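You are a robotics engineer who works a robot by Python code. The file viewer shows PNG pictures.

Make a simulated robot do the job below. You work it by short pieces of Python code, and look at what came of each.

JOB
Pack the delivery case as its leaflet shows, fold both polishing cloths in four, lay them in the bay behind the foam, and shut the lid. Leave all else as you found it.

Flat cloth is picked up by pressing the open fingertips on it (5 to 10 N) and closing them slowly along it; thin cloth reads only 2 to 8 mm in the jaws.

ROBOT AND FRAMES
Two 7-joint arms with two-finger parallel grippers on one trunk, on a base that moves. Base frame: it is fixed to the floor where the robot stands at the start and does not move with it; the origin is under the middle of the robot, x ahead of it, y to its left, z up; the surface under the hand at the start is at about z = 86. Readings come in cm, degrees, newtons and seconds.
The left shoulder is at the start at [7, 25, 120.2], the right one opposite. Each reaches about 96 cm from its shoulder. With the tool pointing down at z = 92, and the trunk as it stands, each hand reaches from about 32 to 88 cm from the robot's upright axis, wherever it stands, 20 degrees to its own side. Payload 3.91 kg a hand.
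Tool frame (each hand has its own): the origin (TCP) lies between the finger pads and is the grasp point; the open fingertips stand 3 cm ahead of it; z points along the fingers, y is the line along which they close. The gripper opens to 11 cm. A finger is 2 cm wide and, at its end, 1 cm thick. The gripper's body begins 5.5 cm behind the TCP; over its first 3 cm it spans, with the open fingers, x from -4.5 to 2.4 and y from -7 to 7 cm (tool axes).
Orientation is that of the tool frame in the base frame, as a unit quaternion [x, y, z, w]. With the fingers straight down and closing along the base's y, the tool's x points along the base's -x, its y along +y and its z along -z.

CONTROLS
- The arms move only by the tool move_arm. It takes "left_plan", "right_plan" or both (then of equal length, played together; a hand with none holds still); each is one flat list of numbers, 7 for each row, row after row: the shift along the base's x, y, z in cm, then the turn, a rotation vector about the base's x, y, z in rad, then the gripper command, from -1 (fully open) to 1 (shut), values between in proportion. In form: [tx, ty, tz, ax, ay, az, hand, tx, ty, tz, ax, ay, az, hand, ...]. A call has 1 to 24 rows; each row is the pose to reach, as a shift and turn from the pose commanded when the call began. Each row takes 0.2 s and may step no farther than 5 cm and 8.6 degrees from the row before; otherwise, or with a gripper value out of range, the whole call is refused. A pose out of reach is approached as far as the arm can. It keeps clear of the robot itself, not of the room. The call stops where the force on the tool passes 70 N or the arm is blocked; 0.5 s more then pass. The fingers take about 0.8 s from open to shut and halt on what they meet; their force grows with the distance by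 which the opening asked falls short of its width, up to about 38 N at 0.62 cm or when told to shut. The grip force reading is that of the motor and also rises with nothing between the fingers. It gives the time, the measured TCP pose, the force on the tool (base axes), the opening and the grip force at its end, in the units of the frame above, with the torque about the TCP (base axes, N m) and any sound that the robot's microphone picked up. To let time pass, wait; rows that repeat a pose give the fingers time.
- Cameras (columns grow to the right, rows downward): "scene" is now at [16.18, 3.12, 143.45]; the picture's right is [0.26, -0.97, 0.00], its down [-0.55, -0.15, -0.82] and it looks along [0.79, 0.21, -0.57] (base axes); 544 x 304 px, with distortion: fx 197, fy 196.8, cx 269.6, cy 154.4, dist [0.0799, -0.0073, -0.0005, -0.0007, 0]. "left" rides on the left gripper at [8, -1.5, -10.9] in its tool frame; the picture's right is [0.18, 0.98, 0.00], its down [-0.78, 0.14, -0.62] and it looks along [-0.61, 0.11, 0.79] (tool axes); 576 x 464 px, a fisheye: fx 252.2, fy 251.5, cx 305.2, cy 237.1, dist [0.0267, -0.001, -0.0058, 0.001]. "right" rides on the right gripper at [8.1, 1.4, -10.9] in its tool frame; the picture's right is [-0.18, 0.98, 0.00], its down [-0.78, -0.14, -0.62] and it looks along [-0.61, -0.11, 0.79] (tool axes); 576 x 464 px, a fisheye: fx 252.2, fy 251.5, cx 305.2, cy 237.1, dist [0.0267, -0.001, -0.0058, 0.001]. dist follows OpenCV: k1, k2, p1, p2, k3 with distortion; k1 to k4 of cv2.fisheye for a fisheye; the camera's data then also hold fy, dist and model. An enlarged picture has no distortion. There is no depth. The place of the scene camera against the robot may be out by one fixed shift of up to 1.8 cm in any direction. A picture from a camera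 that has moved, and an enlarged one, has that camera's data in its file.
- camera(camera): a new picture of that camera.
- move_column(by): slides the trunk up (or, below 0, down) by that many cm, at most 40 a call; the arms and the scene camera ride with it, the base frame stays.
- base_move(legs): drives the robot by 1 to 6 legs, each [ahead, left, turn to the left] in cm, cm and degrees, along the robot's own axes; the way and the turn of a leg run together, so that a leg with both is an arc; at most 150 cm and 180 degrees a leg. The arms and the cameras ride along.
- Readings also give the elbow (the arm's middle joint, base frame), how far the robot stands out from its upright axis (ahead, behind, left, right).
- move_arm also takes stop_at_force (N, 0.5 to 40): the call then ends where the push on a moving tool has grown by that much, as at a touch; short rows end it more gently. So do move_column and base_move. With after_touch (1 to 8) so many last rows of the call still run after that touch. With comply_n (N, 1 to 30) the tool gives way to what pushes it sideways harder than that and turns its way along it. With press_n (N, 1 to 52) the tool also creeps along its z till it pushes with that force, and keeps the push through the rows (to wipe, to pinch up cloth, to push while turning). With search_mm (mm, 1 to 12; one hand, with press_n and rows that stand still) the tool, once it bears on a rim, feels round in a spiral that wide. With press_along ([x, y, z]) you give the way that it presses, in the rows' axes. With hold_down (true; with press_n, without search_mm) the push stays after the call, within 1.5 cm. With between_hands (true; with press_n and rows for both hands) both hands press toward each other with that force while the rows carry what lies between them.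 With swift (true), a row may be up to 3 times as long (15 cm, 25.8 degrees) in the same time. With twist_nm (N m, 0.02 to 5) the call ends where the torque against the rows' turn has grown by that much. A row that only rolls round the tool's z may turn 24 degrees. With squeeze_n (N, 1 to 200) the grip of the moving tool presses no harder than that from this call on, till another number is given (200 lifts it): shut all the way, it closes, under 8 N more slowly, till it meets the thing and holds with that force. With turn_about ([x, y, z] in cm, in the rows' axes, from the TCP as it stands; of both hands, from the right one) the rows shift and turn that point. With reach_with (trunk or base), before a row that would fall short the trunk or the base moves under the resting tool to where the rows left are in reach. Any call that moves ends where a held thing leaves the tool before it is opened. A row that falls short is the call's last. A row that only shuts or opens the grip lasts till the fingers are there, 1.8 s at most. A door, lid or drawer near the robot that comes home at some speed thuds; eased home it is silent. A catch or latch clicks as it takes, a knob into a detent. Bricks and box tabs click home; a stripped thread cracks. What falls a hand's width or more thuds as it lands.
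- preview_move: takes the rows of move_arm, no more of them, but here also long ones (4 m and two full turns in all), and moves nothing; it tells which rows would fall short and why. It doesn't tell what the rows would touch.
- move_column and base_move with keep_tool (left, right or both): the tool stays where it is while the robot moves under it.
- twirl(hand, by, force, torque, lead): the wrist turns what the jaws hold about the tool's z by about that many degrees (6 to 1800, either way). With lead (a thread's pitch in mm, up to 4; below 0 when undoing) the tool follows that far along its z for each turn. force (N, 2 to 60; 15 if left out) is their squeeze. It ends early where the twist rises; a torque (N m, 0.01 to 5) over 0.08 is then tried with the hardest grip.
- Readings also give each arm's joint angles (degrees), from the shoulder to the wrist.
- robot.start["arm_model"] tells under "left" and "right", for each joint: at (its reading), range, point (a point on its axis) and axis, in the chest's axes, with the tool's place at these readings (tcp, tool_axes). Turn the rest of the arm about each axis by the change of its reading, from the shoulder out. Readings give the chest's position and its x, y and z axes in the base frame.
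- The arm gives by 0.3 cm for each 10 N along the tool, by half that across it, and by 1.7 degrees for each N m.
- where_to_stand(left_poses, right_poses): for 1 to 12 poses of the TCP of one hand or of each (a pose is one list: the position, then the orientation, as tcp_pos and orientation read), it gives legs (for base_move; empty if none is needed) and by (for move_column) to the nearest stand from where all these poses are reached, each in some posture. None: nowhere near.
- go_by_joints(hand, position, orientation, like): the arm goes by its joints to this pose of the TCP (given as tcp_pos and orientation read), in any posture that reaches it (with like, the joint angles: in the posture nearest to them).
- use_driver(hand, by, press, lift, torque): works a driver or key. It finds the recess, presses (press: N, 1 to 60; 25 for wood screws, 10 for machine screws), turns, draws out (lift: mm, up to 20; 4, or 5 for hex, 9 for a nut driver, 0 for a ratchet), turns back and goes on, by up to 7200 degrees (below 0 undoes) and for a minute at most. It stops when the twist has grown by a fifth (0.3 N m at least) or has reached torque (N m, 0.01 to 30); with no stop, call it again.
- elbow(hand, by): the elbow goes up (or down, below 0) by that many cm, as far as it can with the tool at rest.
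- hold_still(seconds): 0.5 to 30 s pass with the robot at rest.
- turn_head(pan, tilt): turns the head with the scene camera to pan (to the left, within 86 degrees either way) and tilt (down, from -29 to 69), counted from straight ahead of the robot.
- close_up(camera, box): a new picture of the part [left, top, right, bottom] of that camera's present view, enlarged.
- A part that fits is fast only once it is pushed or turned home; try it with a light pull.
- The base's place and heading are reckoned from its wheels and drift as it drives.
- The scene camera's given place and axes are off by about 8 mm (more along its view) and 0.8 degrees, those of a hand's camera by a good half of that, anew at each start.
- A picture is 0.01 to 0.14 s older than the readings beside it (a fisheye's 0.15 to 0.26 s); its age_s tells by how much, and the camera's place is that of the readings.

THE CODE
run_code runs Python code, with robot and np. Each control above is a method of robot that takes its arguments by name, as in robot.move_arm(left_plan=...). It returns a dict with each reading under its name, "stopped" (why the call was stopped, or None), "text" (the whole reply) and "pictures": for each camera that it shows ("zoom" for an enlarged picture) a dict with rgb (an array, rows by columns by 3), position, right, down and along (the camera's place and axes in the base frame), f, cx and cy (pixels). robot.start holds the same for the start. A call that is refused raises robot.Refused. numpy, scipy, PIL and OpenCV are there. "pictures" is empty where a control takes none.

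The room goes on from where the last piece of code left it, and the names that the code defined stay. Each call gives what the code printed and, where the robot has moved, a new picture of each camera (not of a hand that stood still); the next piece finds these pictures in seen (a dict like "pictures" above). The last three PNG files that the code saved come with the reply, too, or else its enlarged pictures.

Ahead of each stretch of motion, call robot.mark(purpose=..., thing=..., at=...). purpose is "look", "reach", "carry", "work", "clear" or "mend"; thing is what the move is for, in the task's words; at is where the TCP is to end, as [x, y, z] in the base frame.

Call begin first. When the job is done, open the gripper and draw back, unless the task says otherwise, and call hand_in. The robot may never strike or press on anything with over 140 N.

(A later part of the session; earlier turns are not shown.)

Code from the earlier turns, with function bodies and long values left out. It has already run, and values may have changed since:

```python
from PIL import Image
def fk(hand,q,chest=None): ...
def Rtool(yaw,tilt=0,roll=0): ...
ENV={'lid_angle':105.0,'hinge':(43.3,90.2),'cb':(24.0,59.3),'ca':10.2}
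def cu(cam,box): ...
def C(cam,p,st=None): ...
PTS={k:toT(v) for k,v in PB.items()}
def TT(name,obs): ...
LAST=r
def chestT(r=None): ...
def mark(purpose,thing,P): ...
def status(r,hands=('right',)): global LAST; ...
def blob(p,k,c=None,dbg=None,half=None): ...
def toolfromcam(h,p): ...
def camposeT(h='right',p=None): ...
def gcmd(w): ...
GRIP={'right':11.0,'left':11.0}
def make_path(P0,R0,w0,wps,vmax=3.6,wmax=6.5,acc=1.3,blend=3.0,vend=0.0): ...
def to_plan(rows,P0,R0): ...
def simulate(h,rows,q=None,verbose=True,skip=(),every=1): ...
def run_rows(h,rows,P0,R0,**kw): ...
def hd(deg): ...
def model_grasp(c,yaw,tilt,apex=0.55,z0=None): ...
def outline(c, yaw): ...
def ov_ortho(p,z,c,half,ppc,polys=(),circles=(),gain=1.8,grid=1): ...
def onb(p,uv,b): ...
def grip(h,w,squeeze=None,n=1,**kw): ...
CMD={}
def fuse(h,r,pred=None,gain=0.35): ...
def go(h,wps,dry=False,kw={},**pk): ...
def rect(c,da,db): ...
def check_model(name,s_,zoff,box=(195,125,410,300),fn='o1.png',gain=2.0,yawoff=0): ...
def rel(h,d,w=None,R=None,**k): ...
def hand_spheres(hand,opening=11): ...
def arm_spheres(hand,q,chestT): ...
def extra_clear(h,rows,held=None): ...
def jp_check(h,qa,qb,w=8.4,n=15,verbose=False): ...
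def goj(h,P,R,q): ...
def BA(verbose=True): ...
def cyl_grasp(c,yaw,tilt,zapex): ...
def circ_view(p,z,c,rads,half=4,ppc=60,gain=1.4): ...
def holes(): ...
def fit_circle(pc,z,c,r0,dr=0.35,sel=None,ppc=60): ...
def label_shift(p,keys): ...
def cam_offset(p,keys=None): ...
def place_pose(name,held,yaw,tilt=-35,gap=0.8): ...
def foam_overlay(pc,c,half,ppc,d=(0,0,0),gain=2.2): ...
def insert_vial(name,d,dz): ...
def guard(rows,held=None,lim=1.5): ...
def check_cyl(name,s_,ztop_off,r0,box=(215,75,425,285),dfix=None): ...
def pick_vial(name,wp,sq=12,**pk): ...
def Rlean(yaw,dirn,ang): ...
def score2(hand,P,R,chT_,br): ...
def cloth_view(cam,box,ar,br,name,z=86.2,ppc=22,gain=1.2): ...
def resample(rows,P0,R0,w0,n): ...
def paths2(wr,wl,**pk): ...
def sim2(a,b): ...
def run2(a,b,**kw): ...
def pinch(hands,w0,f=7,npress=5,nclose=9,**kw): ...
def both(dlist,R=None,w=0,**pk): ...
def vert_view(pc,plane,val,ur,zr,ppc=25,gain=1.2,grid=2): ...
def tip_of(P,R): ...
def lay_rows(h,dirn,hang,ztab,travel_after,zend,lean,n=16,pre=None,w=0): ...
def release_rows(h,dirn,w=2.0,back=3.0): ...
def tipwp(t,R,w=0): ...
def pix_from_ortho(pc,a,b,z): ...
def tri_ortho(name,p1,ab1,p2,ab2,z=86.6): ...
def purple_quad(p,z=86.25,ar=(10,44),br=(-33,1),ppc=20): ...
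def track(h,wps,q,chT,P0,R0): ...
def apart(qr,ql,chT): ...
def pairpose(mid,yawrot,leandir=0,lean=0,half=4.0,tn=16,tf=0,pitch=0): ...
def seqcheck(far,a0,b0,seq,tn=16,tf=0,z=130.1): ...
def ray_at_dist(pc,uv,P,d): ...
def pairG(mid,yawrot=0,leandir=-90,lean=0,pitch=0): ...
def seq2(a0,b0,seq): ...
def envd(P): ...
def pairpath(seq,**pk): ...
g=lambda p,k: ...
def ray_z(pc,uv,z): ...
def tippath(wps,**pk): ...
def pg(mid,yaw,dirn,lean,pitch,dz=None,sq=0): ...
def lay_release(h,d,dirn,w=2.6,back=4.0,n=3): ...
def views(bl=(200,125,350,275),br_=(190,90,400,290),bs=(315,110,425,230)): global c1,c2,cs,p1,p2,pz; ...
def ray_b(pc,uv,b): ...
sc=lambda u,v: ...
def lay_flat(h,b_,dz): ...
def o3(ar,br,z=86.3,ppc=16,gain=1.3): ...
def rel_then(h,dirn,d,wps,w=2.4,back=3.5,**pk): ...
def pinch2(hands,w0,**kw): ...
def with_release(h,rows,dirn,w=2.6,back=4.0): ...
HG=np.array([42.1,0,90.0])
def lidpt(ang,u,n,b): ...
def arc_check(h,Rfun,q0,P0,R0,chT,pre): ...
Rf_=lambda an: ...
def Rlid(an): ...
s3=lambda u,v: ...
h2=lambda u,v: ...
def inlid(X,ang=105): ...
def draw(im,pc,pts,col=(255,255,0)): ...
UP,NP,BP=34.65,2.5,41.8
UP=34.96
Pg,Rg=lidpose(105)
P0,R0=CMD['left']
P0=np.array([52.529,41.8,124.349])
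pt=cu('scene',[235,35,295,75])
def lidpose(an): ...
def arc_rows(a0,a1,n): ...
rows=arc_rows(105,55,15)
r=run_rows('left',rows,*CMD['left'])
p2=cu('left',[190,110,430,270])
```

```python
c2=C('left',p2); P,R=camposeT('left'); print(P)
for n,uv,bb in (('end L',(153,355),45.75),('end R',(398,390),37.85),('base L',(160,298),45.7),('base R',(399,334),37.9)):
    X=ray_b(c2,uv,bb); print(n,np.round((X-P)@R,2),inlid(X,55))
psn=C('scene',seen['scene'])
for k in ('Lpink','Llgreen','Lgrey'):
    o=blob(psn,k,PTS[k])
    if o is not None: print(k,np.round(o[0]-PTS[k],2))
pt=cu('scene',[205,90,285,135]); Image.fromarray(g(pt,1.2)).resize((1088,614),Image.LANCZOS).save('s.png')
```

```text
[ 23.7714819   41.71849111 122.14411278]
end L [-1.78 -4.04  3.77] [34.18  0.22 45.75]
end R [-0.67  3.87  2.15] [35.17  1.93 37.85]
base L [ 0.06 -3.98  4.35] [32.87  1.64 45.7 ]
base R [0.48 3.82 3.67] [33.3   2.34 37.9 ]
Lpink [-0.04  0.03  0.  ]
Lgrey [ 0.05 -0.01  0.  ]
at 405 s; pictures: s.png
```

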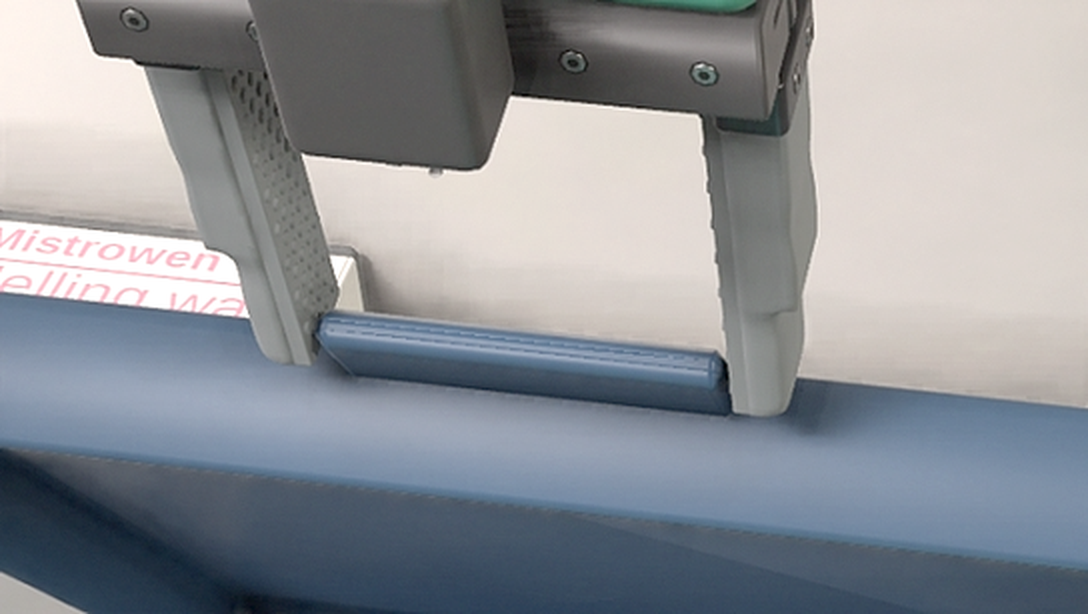

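```python
ct=C('scene',pt)
for n,s_,l_ in (('end L',(325,316),(158,358)),('end R',(716,357),(393,392))):
    X=TT(n,[(ct,h2(*s_)),(c2,l_)]); print('  tool',np.round((X-P)@R,2),'lid',inlid(X,55))
```

```text
end L [ 23.33  45.38 119.85] [0.05 0.05]
  tool [-0.83 -3.67  2.18] lid [35.22  1.75 45.38]
end R [ 23.38  37.98 119.86] [0.02 0.02]
  tool [-0.8   3.73  2.18] lid [35.19  1.8  37.98]
at 405 s; pictures: none, as the robot has not moved
```

```python
Pc,Rc=CMD['left']; piv=np.array([-0.45,0,2.6]); Xp=Pc+Rc@piv; d=Xp-HG; rad=np.hypot(d[0],d[2]); phi=np.degrees(np.arctan2(d[2],-d[0])); print(rad,phi)
phi0=np.degrees(np.arctan2(2.5,34.8)); an_now=phi-phi0; print('lid angle',an_now)
def lidpose2(an):
    R=Rtool(180,-10.0); rr=np.interp(an,[0,an_now-8,an_now],[rad+0.0,rad-0.1,rad]); ph=np.radians(an+phi0)
    return HG+np.array([-rr*np.cos(ph),BP,rr*np.sin(ph)])-R@piv,R
u=np.linspace(0,1,16)[1:]; u=0.35*u+0.65*(3*u*u-2*u**3)
rows=[(*lidpose2(an_now+(4.5-an_now)*x),0) for x in u]; ql=simulate('left',rows,skip=('lid',)); print(rows[0][0],rows[-1][0],lidpose2(0)[0])
print(apart(np.array(LAST['right_joint angles']),ql,chestT()))
r=grip('left',0,squeeze=22)
```

```text
34.609111275064905 58.045241194952155
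lid angle 53.936224057073495
sim 15 rows; end q [80, 43, -106, 137, 58, -81, -82] limit margin 6 [(13.3, 'case', 'hand', 14), (15.1, 'self', 'hand', 14), (16.7, 'table', 'hand', 14), (18.5, 'ltable', 'hand', 14)]
[ 22.99151513  41.8        121.47650679] [ 7.88219933 41.8        97.81784621] [ 7.57152904 41.8        95.11853761]
(22.4, 'hand', 'hand')
left stop: None P [ 23.62  41.77 121.88] ang [180.   -9.7   0. ] w 7.99 gf 22.7 F [ 0.2 -1.8 -3.3] q [103, 40, -88, 113, 94, -93, -107] sw 92 el [8.0, 77.0, 137.0] chest z 129.39 [(7.3, 'lid', 'hand'), (27.4, 'self', 'fore')]
   | left joints allow a turn about the tool's z of: [60.0, -280.0]
at 406 s; pictures: scene
```

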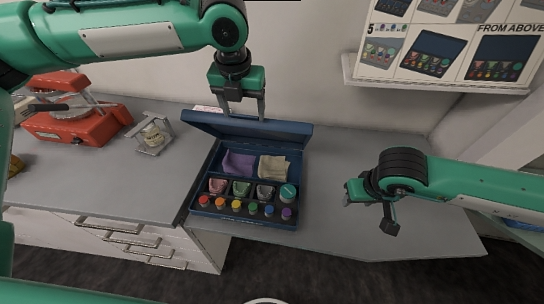

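```python
def lidpose2(an):
    R=Rtool(180,-10.0); rr=np.interp(an,[0,an_now-8,an_now],[rad+0.15,rad-0.05,rad]); ph=np.radians(an+phi0)
    return HG+np.array([-rr*np.cos(ph),BP,rr*np.sin(ph)])-R@piv,R
rows=[(*lidpose2(an_now+(4.5-an_now)*x),0) for x in u]
mark('work','lid',lidpose2(0)[0])
r=run_rows('left',rows,*CMD['left']); ENV['lid_angle']=4.5; status(r,('left',)); CMD['left']=rows[-1][:2]; print(rows[-1][0],r['left_wrist_torque'])
p2=cu('left',[190,110,430,270]); p1=cu('right',[390,40,560,260])
Image.fromarray(np.hstack([g(p2,1.2),g(p1,1.3)])).save('z.png')
pt=cu('scene',[175,170,315,250]); Image.fromarray(g(pt,1.2)).resize((1088,614),Image.LANCZOS).save('s.png')
```

```text
left stop: None P [ 7.65 41.71 98.01] ang [-1.798e+02 -1.050e+01 -1.000e-01] w 7.98 gf 23.1 F [ 6. -3. -1.] q [81, 43, -107, 138, 58, -82, -80] sw 94 el [7.0, 78.0, 124.0] chest z 129.38 [(8.1, 'lid', 'hand'), (13.6, 'case', 'hand')]
   | left joints allow a turn about the tool's z of: [110.0, -280.0]
[ 7.74357522 41.8        97.83883345] [-0.14, -0.36, 0.03]
at 409 s; pictures: scene, left, z.png, s.png
```

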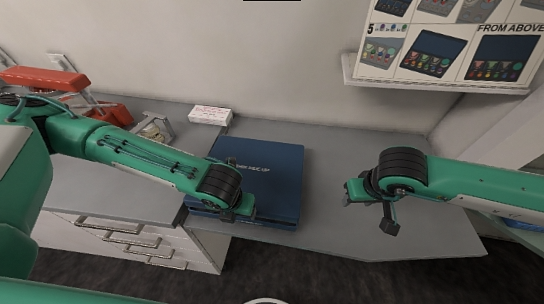

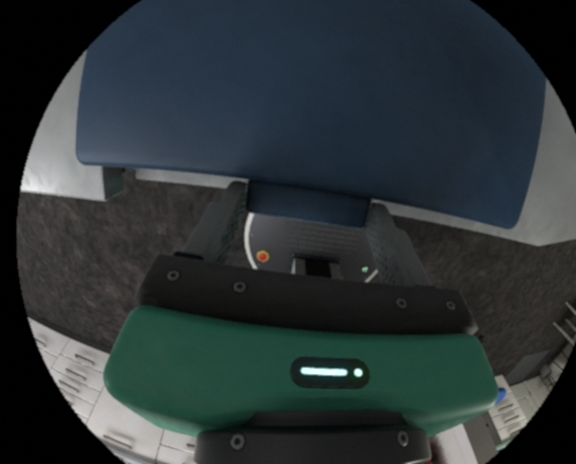

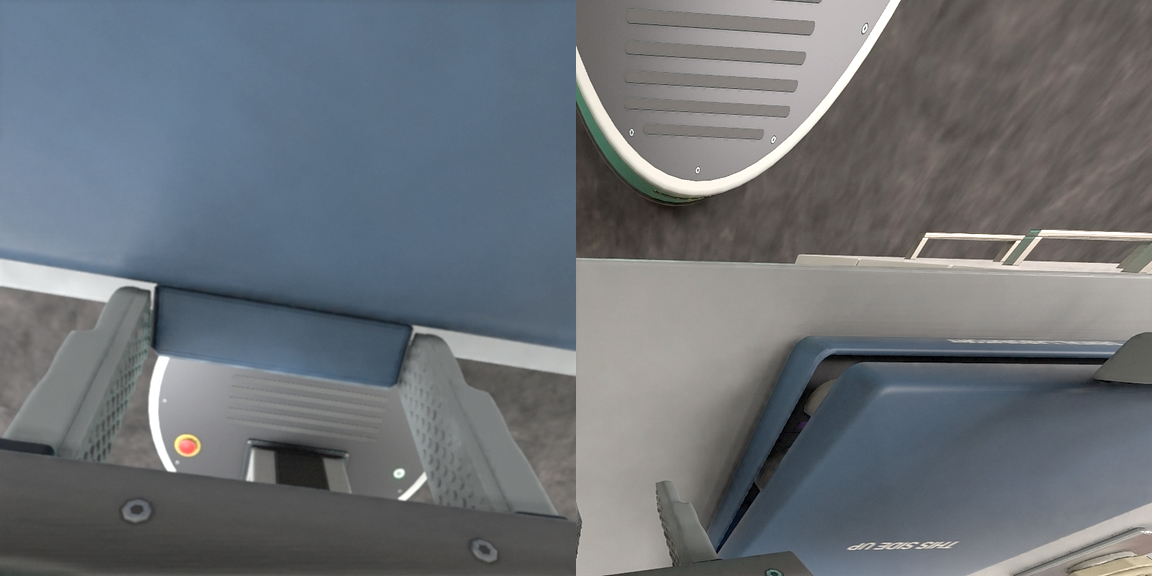

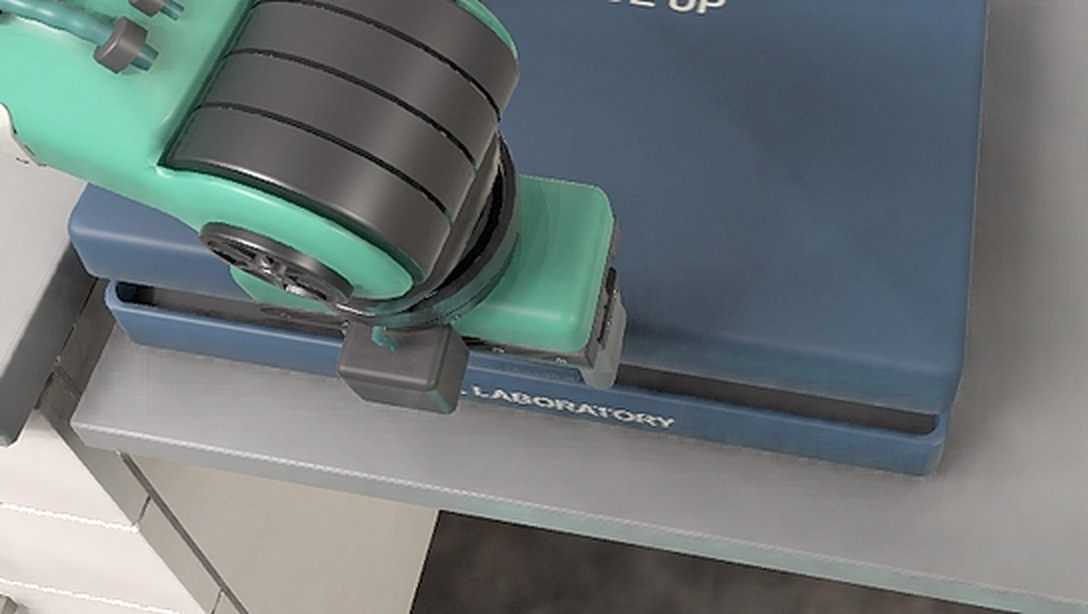

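```python
P,R=CMD['left']
rows=[(P+np.array([0.1*min(1,k/2)-0.02*k,-0.08*min(1,k/2),-0.45*k]),R,0) for k in range(1,9)]
r=run_rows('left',rows,P,R,stop_at_force=7); ENV['lid_angle']=0; status(r,('left',)); fuse('left',r); print(r['text'][:200])
p1=cu('right',[395,60,525,260]); Image.fromarray(g(p1,1.3)).save('z.png')
pt=cu('scene',[175,170,315,250]); Image.fromarray(g(pt,1.2)).resize((1088,614),Image.LANCZOS).save('s.png')
```

```text
left stop: stopped in row 8 (left hand): the force on the tool changed by as much as was asked; the commanded pose now lies on the row's line, as far along as the tool got P [ 7.51 41.74 95.39] ang [-179.9   -9.8    0. ] w 7.98 gf 23.1 F [-3.4 -2.3 -1.8] q [78, 42, -108, 136, 54, -80, -80] sw 94 el [7.0, 78.0, 122.0] chest z 129.49 [(8.2, 'lid', 'hand'), (11.2, 'case', 'hand')]
   | left joints allow a turn about the tool's z of: [110.0, -290.0]
   | stopped in row 8 (left hand): the force on the tool changed by as much as was asked; the commanded pose now lies on the row's line, as far along as the tool got
time_s: 411.4
left_tcp_pos: [17.87, 38.46, 95.39]
left_orientation: [0.988, -0.127, 0.085, 0.011]
left_wrist_force: [-3.9, -1.4, -1.8]
left_wrist_torque: [-0.02, -0.06, 0.08]
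left_grip_width: 7.98
lef
at 411 s; pictures: scene, left, z.png, s.png
```

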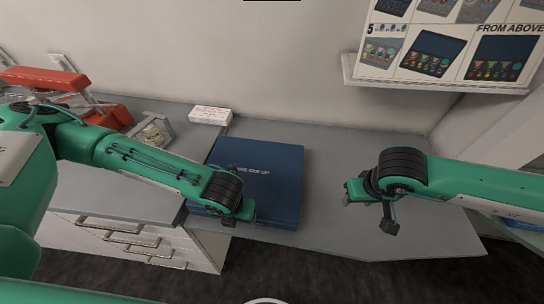

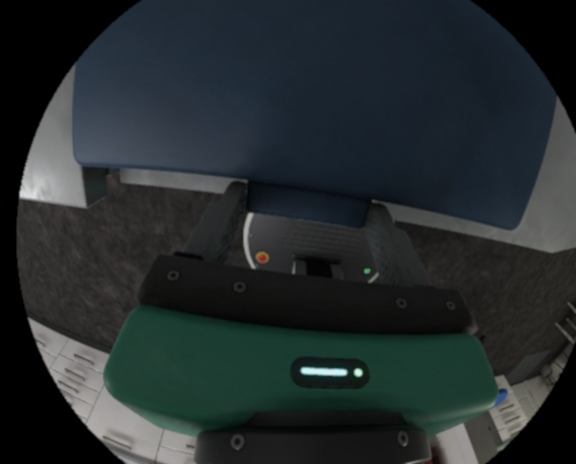

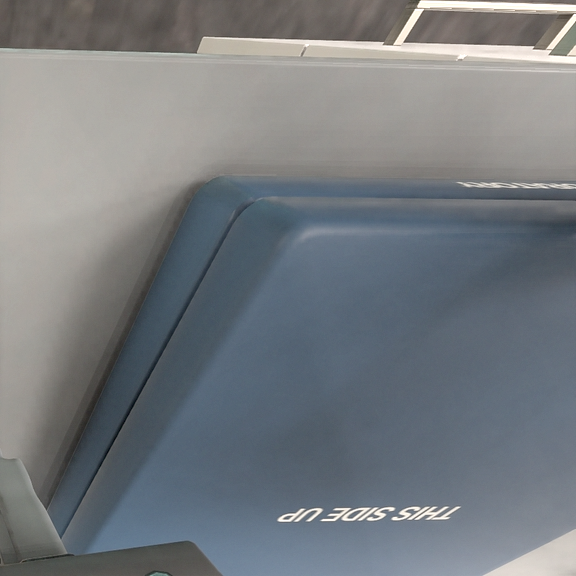

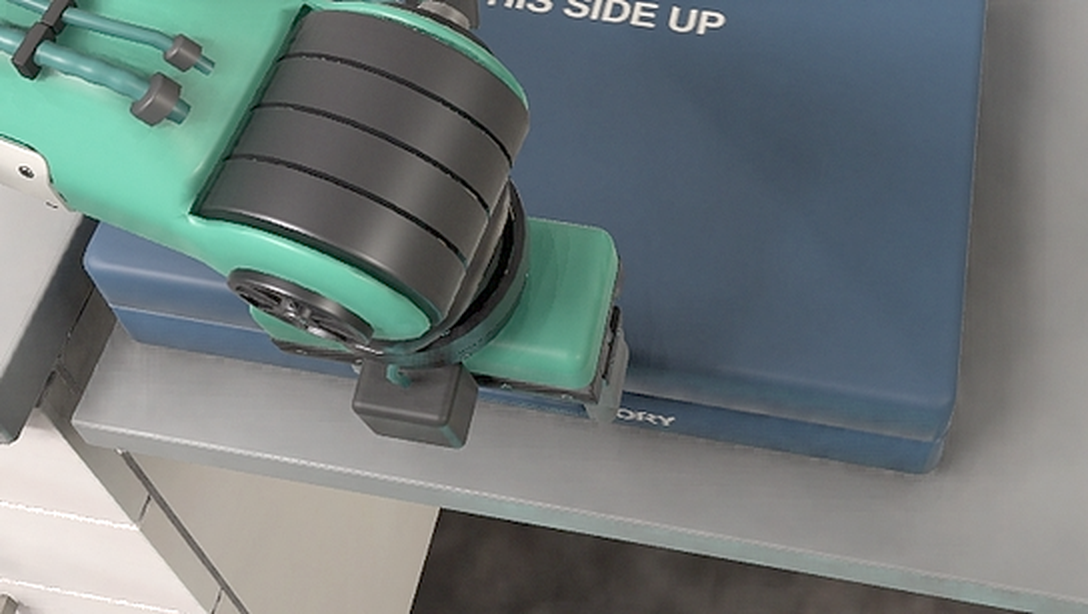

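```python
r=robot.move_arm(left_plan=[0,0,0,0,0,0,1.0]*6,press_n=12,press_along=[0,0,-1]); status(r,('left',)); fuse('left',r)
print([l for l in r['text'].split('\n') if 'sound' in l.lower() or 'click' in l.lower()], [k for k in r.keys()])
p1=cu('right',[395,60,525,260]); Image.fromarray(g(p1,1.3)).save('z.png')
pt=cu('scene',[175,170,315,250]); Image.fromarray(g(pt,1.2)).resize((1088,614),Image.LANCZOS).save('s.png')
```

```text
left stop: None P [ 7.51 41.78 95.25] ang [-179.9   -9.8    0. ] w 7.98 gf 22.7 F [-2.4  2.   4.9] q [78, 42, -108, 136, 54, -80, -80] sw 94 el [7.0, 78.0, 122.0] chest z 129.51 [(8.2, 'lid', 'hand'), (11.1, 'case', 'hand')]
   | left joints allow a turn about the tool's z of: [110.0, -290.0]
[] ['stopped', 'text', 'time_s', 'left_tcp_pos', 'left_orientation', 'left_wrist_force', 'left_mean force', 'left_wrist_torque', 'left_grip_width', 'left_grasp_force', 'left_joint angles', 'left_elbow', 'right_tcp_pos', 'right_orientation', 'right_wrist_force', 'right_mean force', 'right_wrist_torque', 'right_grip_width', 'right_grasp_force', 'right_joint angles', 'right_elbow', "left joints allow a turn about the tool's z of", 'trunk travel left (down, up)', 'robot x, y, heading', 'stands out', 'chest position', 'chest axes', 'head pan, tilt', 'pictures']
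at 413 s; pictures: scene, z.png, s.png
```

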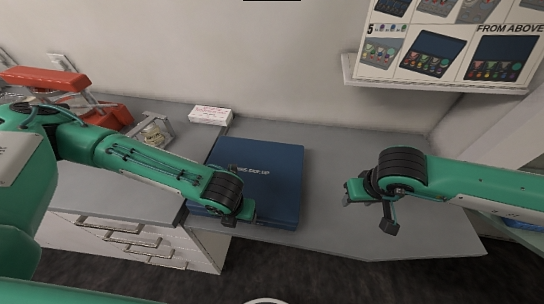

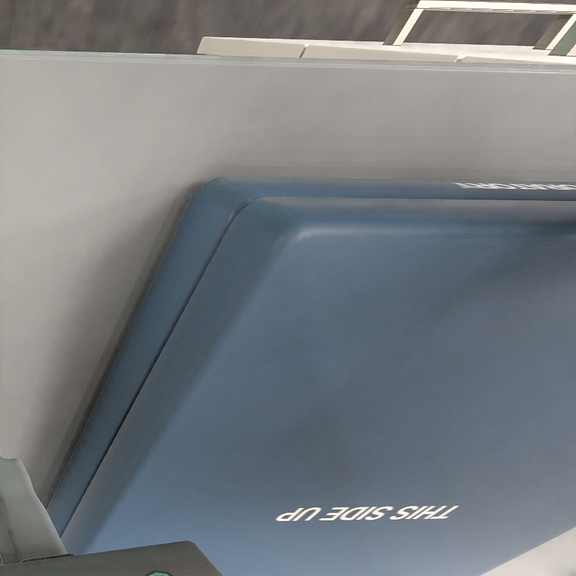

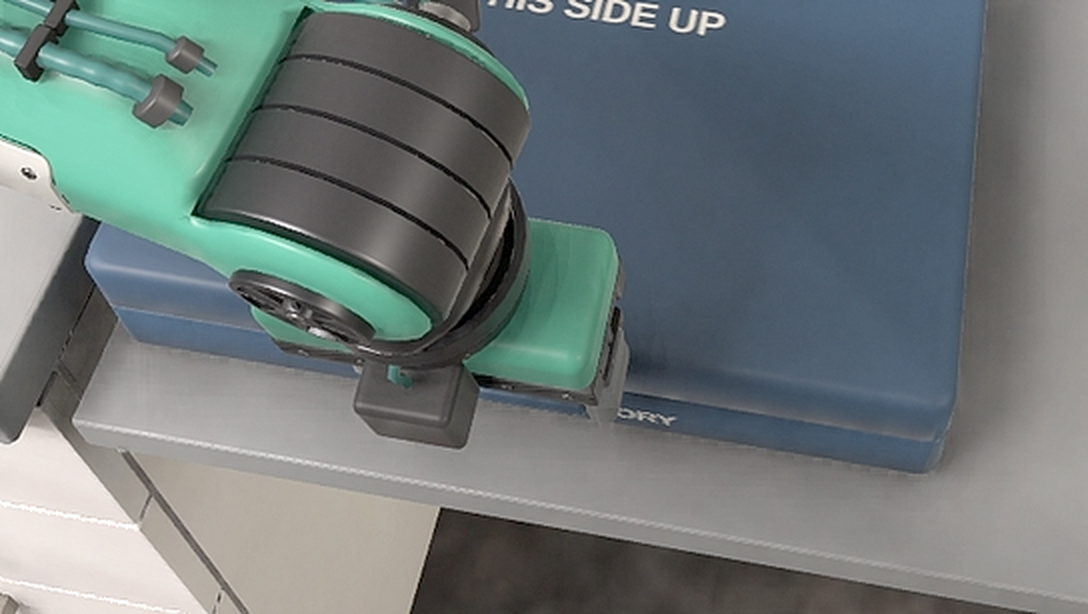

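```python
print(r['left_mean force'])
p1=cu('right',[425,80,485,150]); p3=cu('right',[395,190,445,260])
Image.fromarray(np.hstack([g(p1,1.4),g(p3,1.4)])).save('z.png')
pr=cu('right',[395,60,525,260]); cr=C('right',pr)
Image.fromarray(vert_view(cr,'b',24.15,(7,44),(85,95),ppc=40,gain=2.2,grid=1)).save('v.png')
```

```text
[-3.14, 0.23, 4.8]
at 413 s; pictures: z.png, v.png
```

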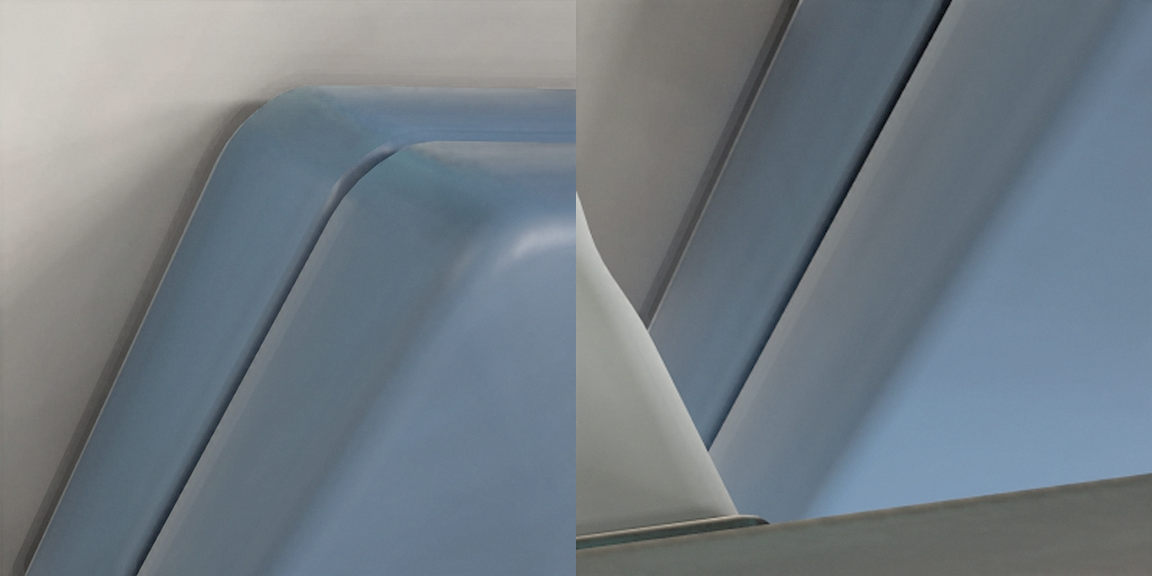

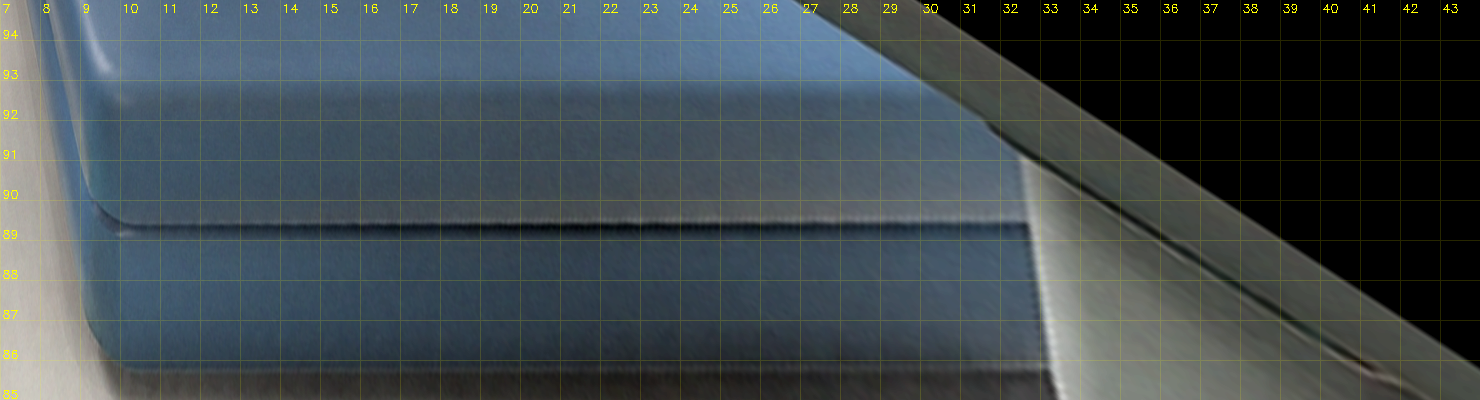

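```python
P,R=CMD['left']
rows=[(P+[0,0,0.1],R,9.0),(P+[-0.1,0,0.2],R,10.4)]
rows+=make_path(rows[-1][0],R,10.4,[(P+[-0.6,0,4.0],R,10.6),(np.array([14.0,66.0,110.0]),Rtool(-160,0),10.6)],vmax=3.2)
ql=simulate('left',rows); print(np.round(fk('left',ql,chestT())[2][3]))
```

```text
sim 15 rows; end q [96, 78, -97, 124, 90, -88, -115] limit margin 5 [(8.0, 'lid', 'hand', 0), (10.9, 'case', 'hand', 0), (14.4, 'table', 'hand', 0), (14.7, 'self', 'hand', 3)]
[-13.  91. 130.]
at 413 s; pictures: none, as the robot has not moved
```

```python
rows=[(P+[0,0,0.1],R,9.0),(P+[-0.1,0,0.2],R,10.4)]
rows+=make_path(rows[-1][0],R,10.4,[(P+[-0.4,0,4.0],R,10.6),(np.array([14.0,45.0,109.0]),Rtool(180,-5),10.6)],vmax=3.0)
ql=simulate('left',rows)
mark('clear','lid',rows[-1][0])
r=run_rows('left',rows,P,R,squeeze_n=200); status(r,('left',)); fuse('left',r,rows[-1][:2])
pr=cu('right',[395,60,525,260]); cr=C('right',pr)
Image.fromarray(vert_view(cr,'b',24.15,(7,44),(85,95),ppc=40,gain=2.2,grid=1)).save('v.png')
pt=cu('scene',[165,120,335,250]); Image.fromarray(g(pt,1.2)).resize((1088,614),Image.LANCZOS).save('s.png')
```

```text
sim 10 rows; end q [93, 49, -96, 130, 84, -85, -99] limit margin 7 [(8.0, 'lid', 'hand', 0), (10.9, 'case', 'hand', 0), (14.4, 'table', 'hand', 0), (14.9, 'self', 'hand', 3)]
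left stop: None P [ 14.2   45.01 108.65] ang [ 1.798e+02 -5.200e+00 -1.000e-01] w 10.56 gf 0.0 F [-0.7 -0.8 -0.4] q [92, 49, -96, 130, 83, -85, -98] sw 94 el [4.0, 81.0, 130.0] chest z 129.4 [(20.7, 'lid', 'hand'), (22.4, 'self', 'fore')]
   | left joints allow a turn about the tool's z of: [70.0, -270.0]
at 416 s; pictures: scene, left, v.png, s.png
```

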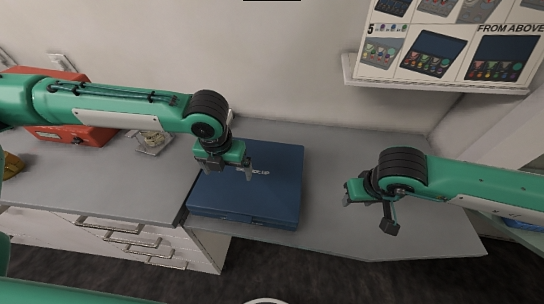

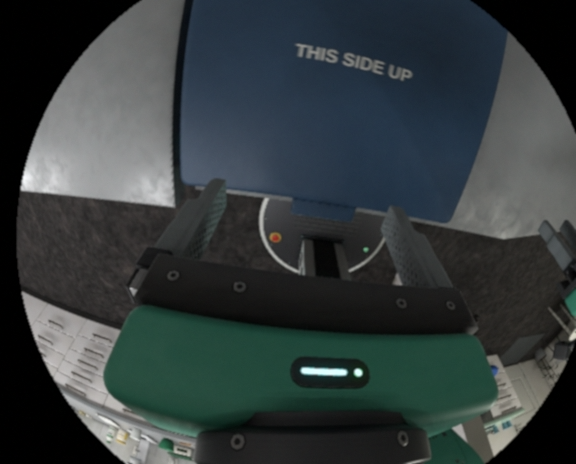

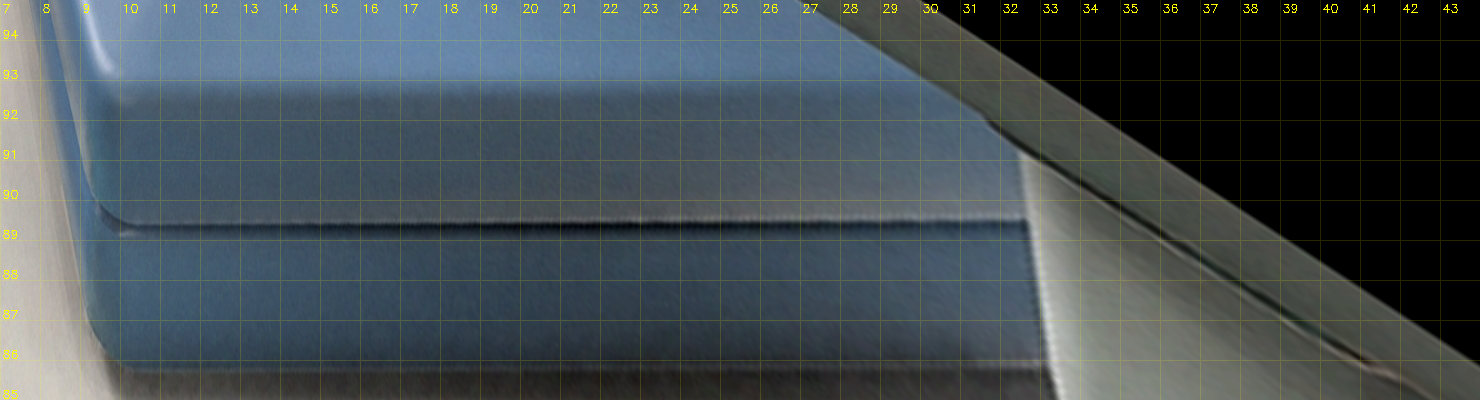

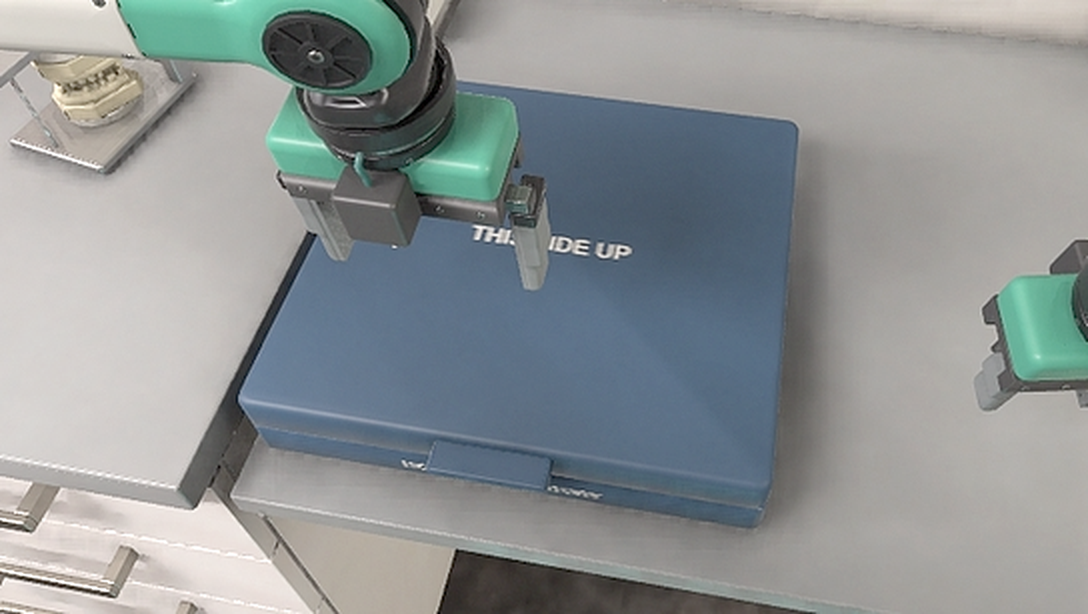

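Request:
hand_in()

```text
Handed in.
```

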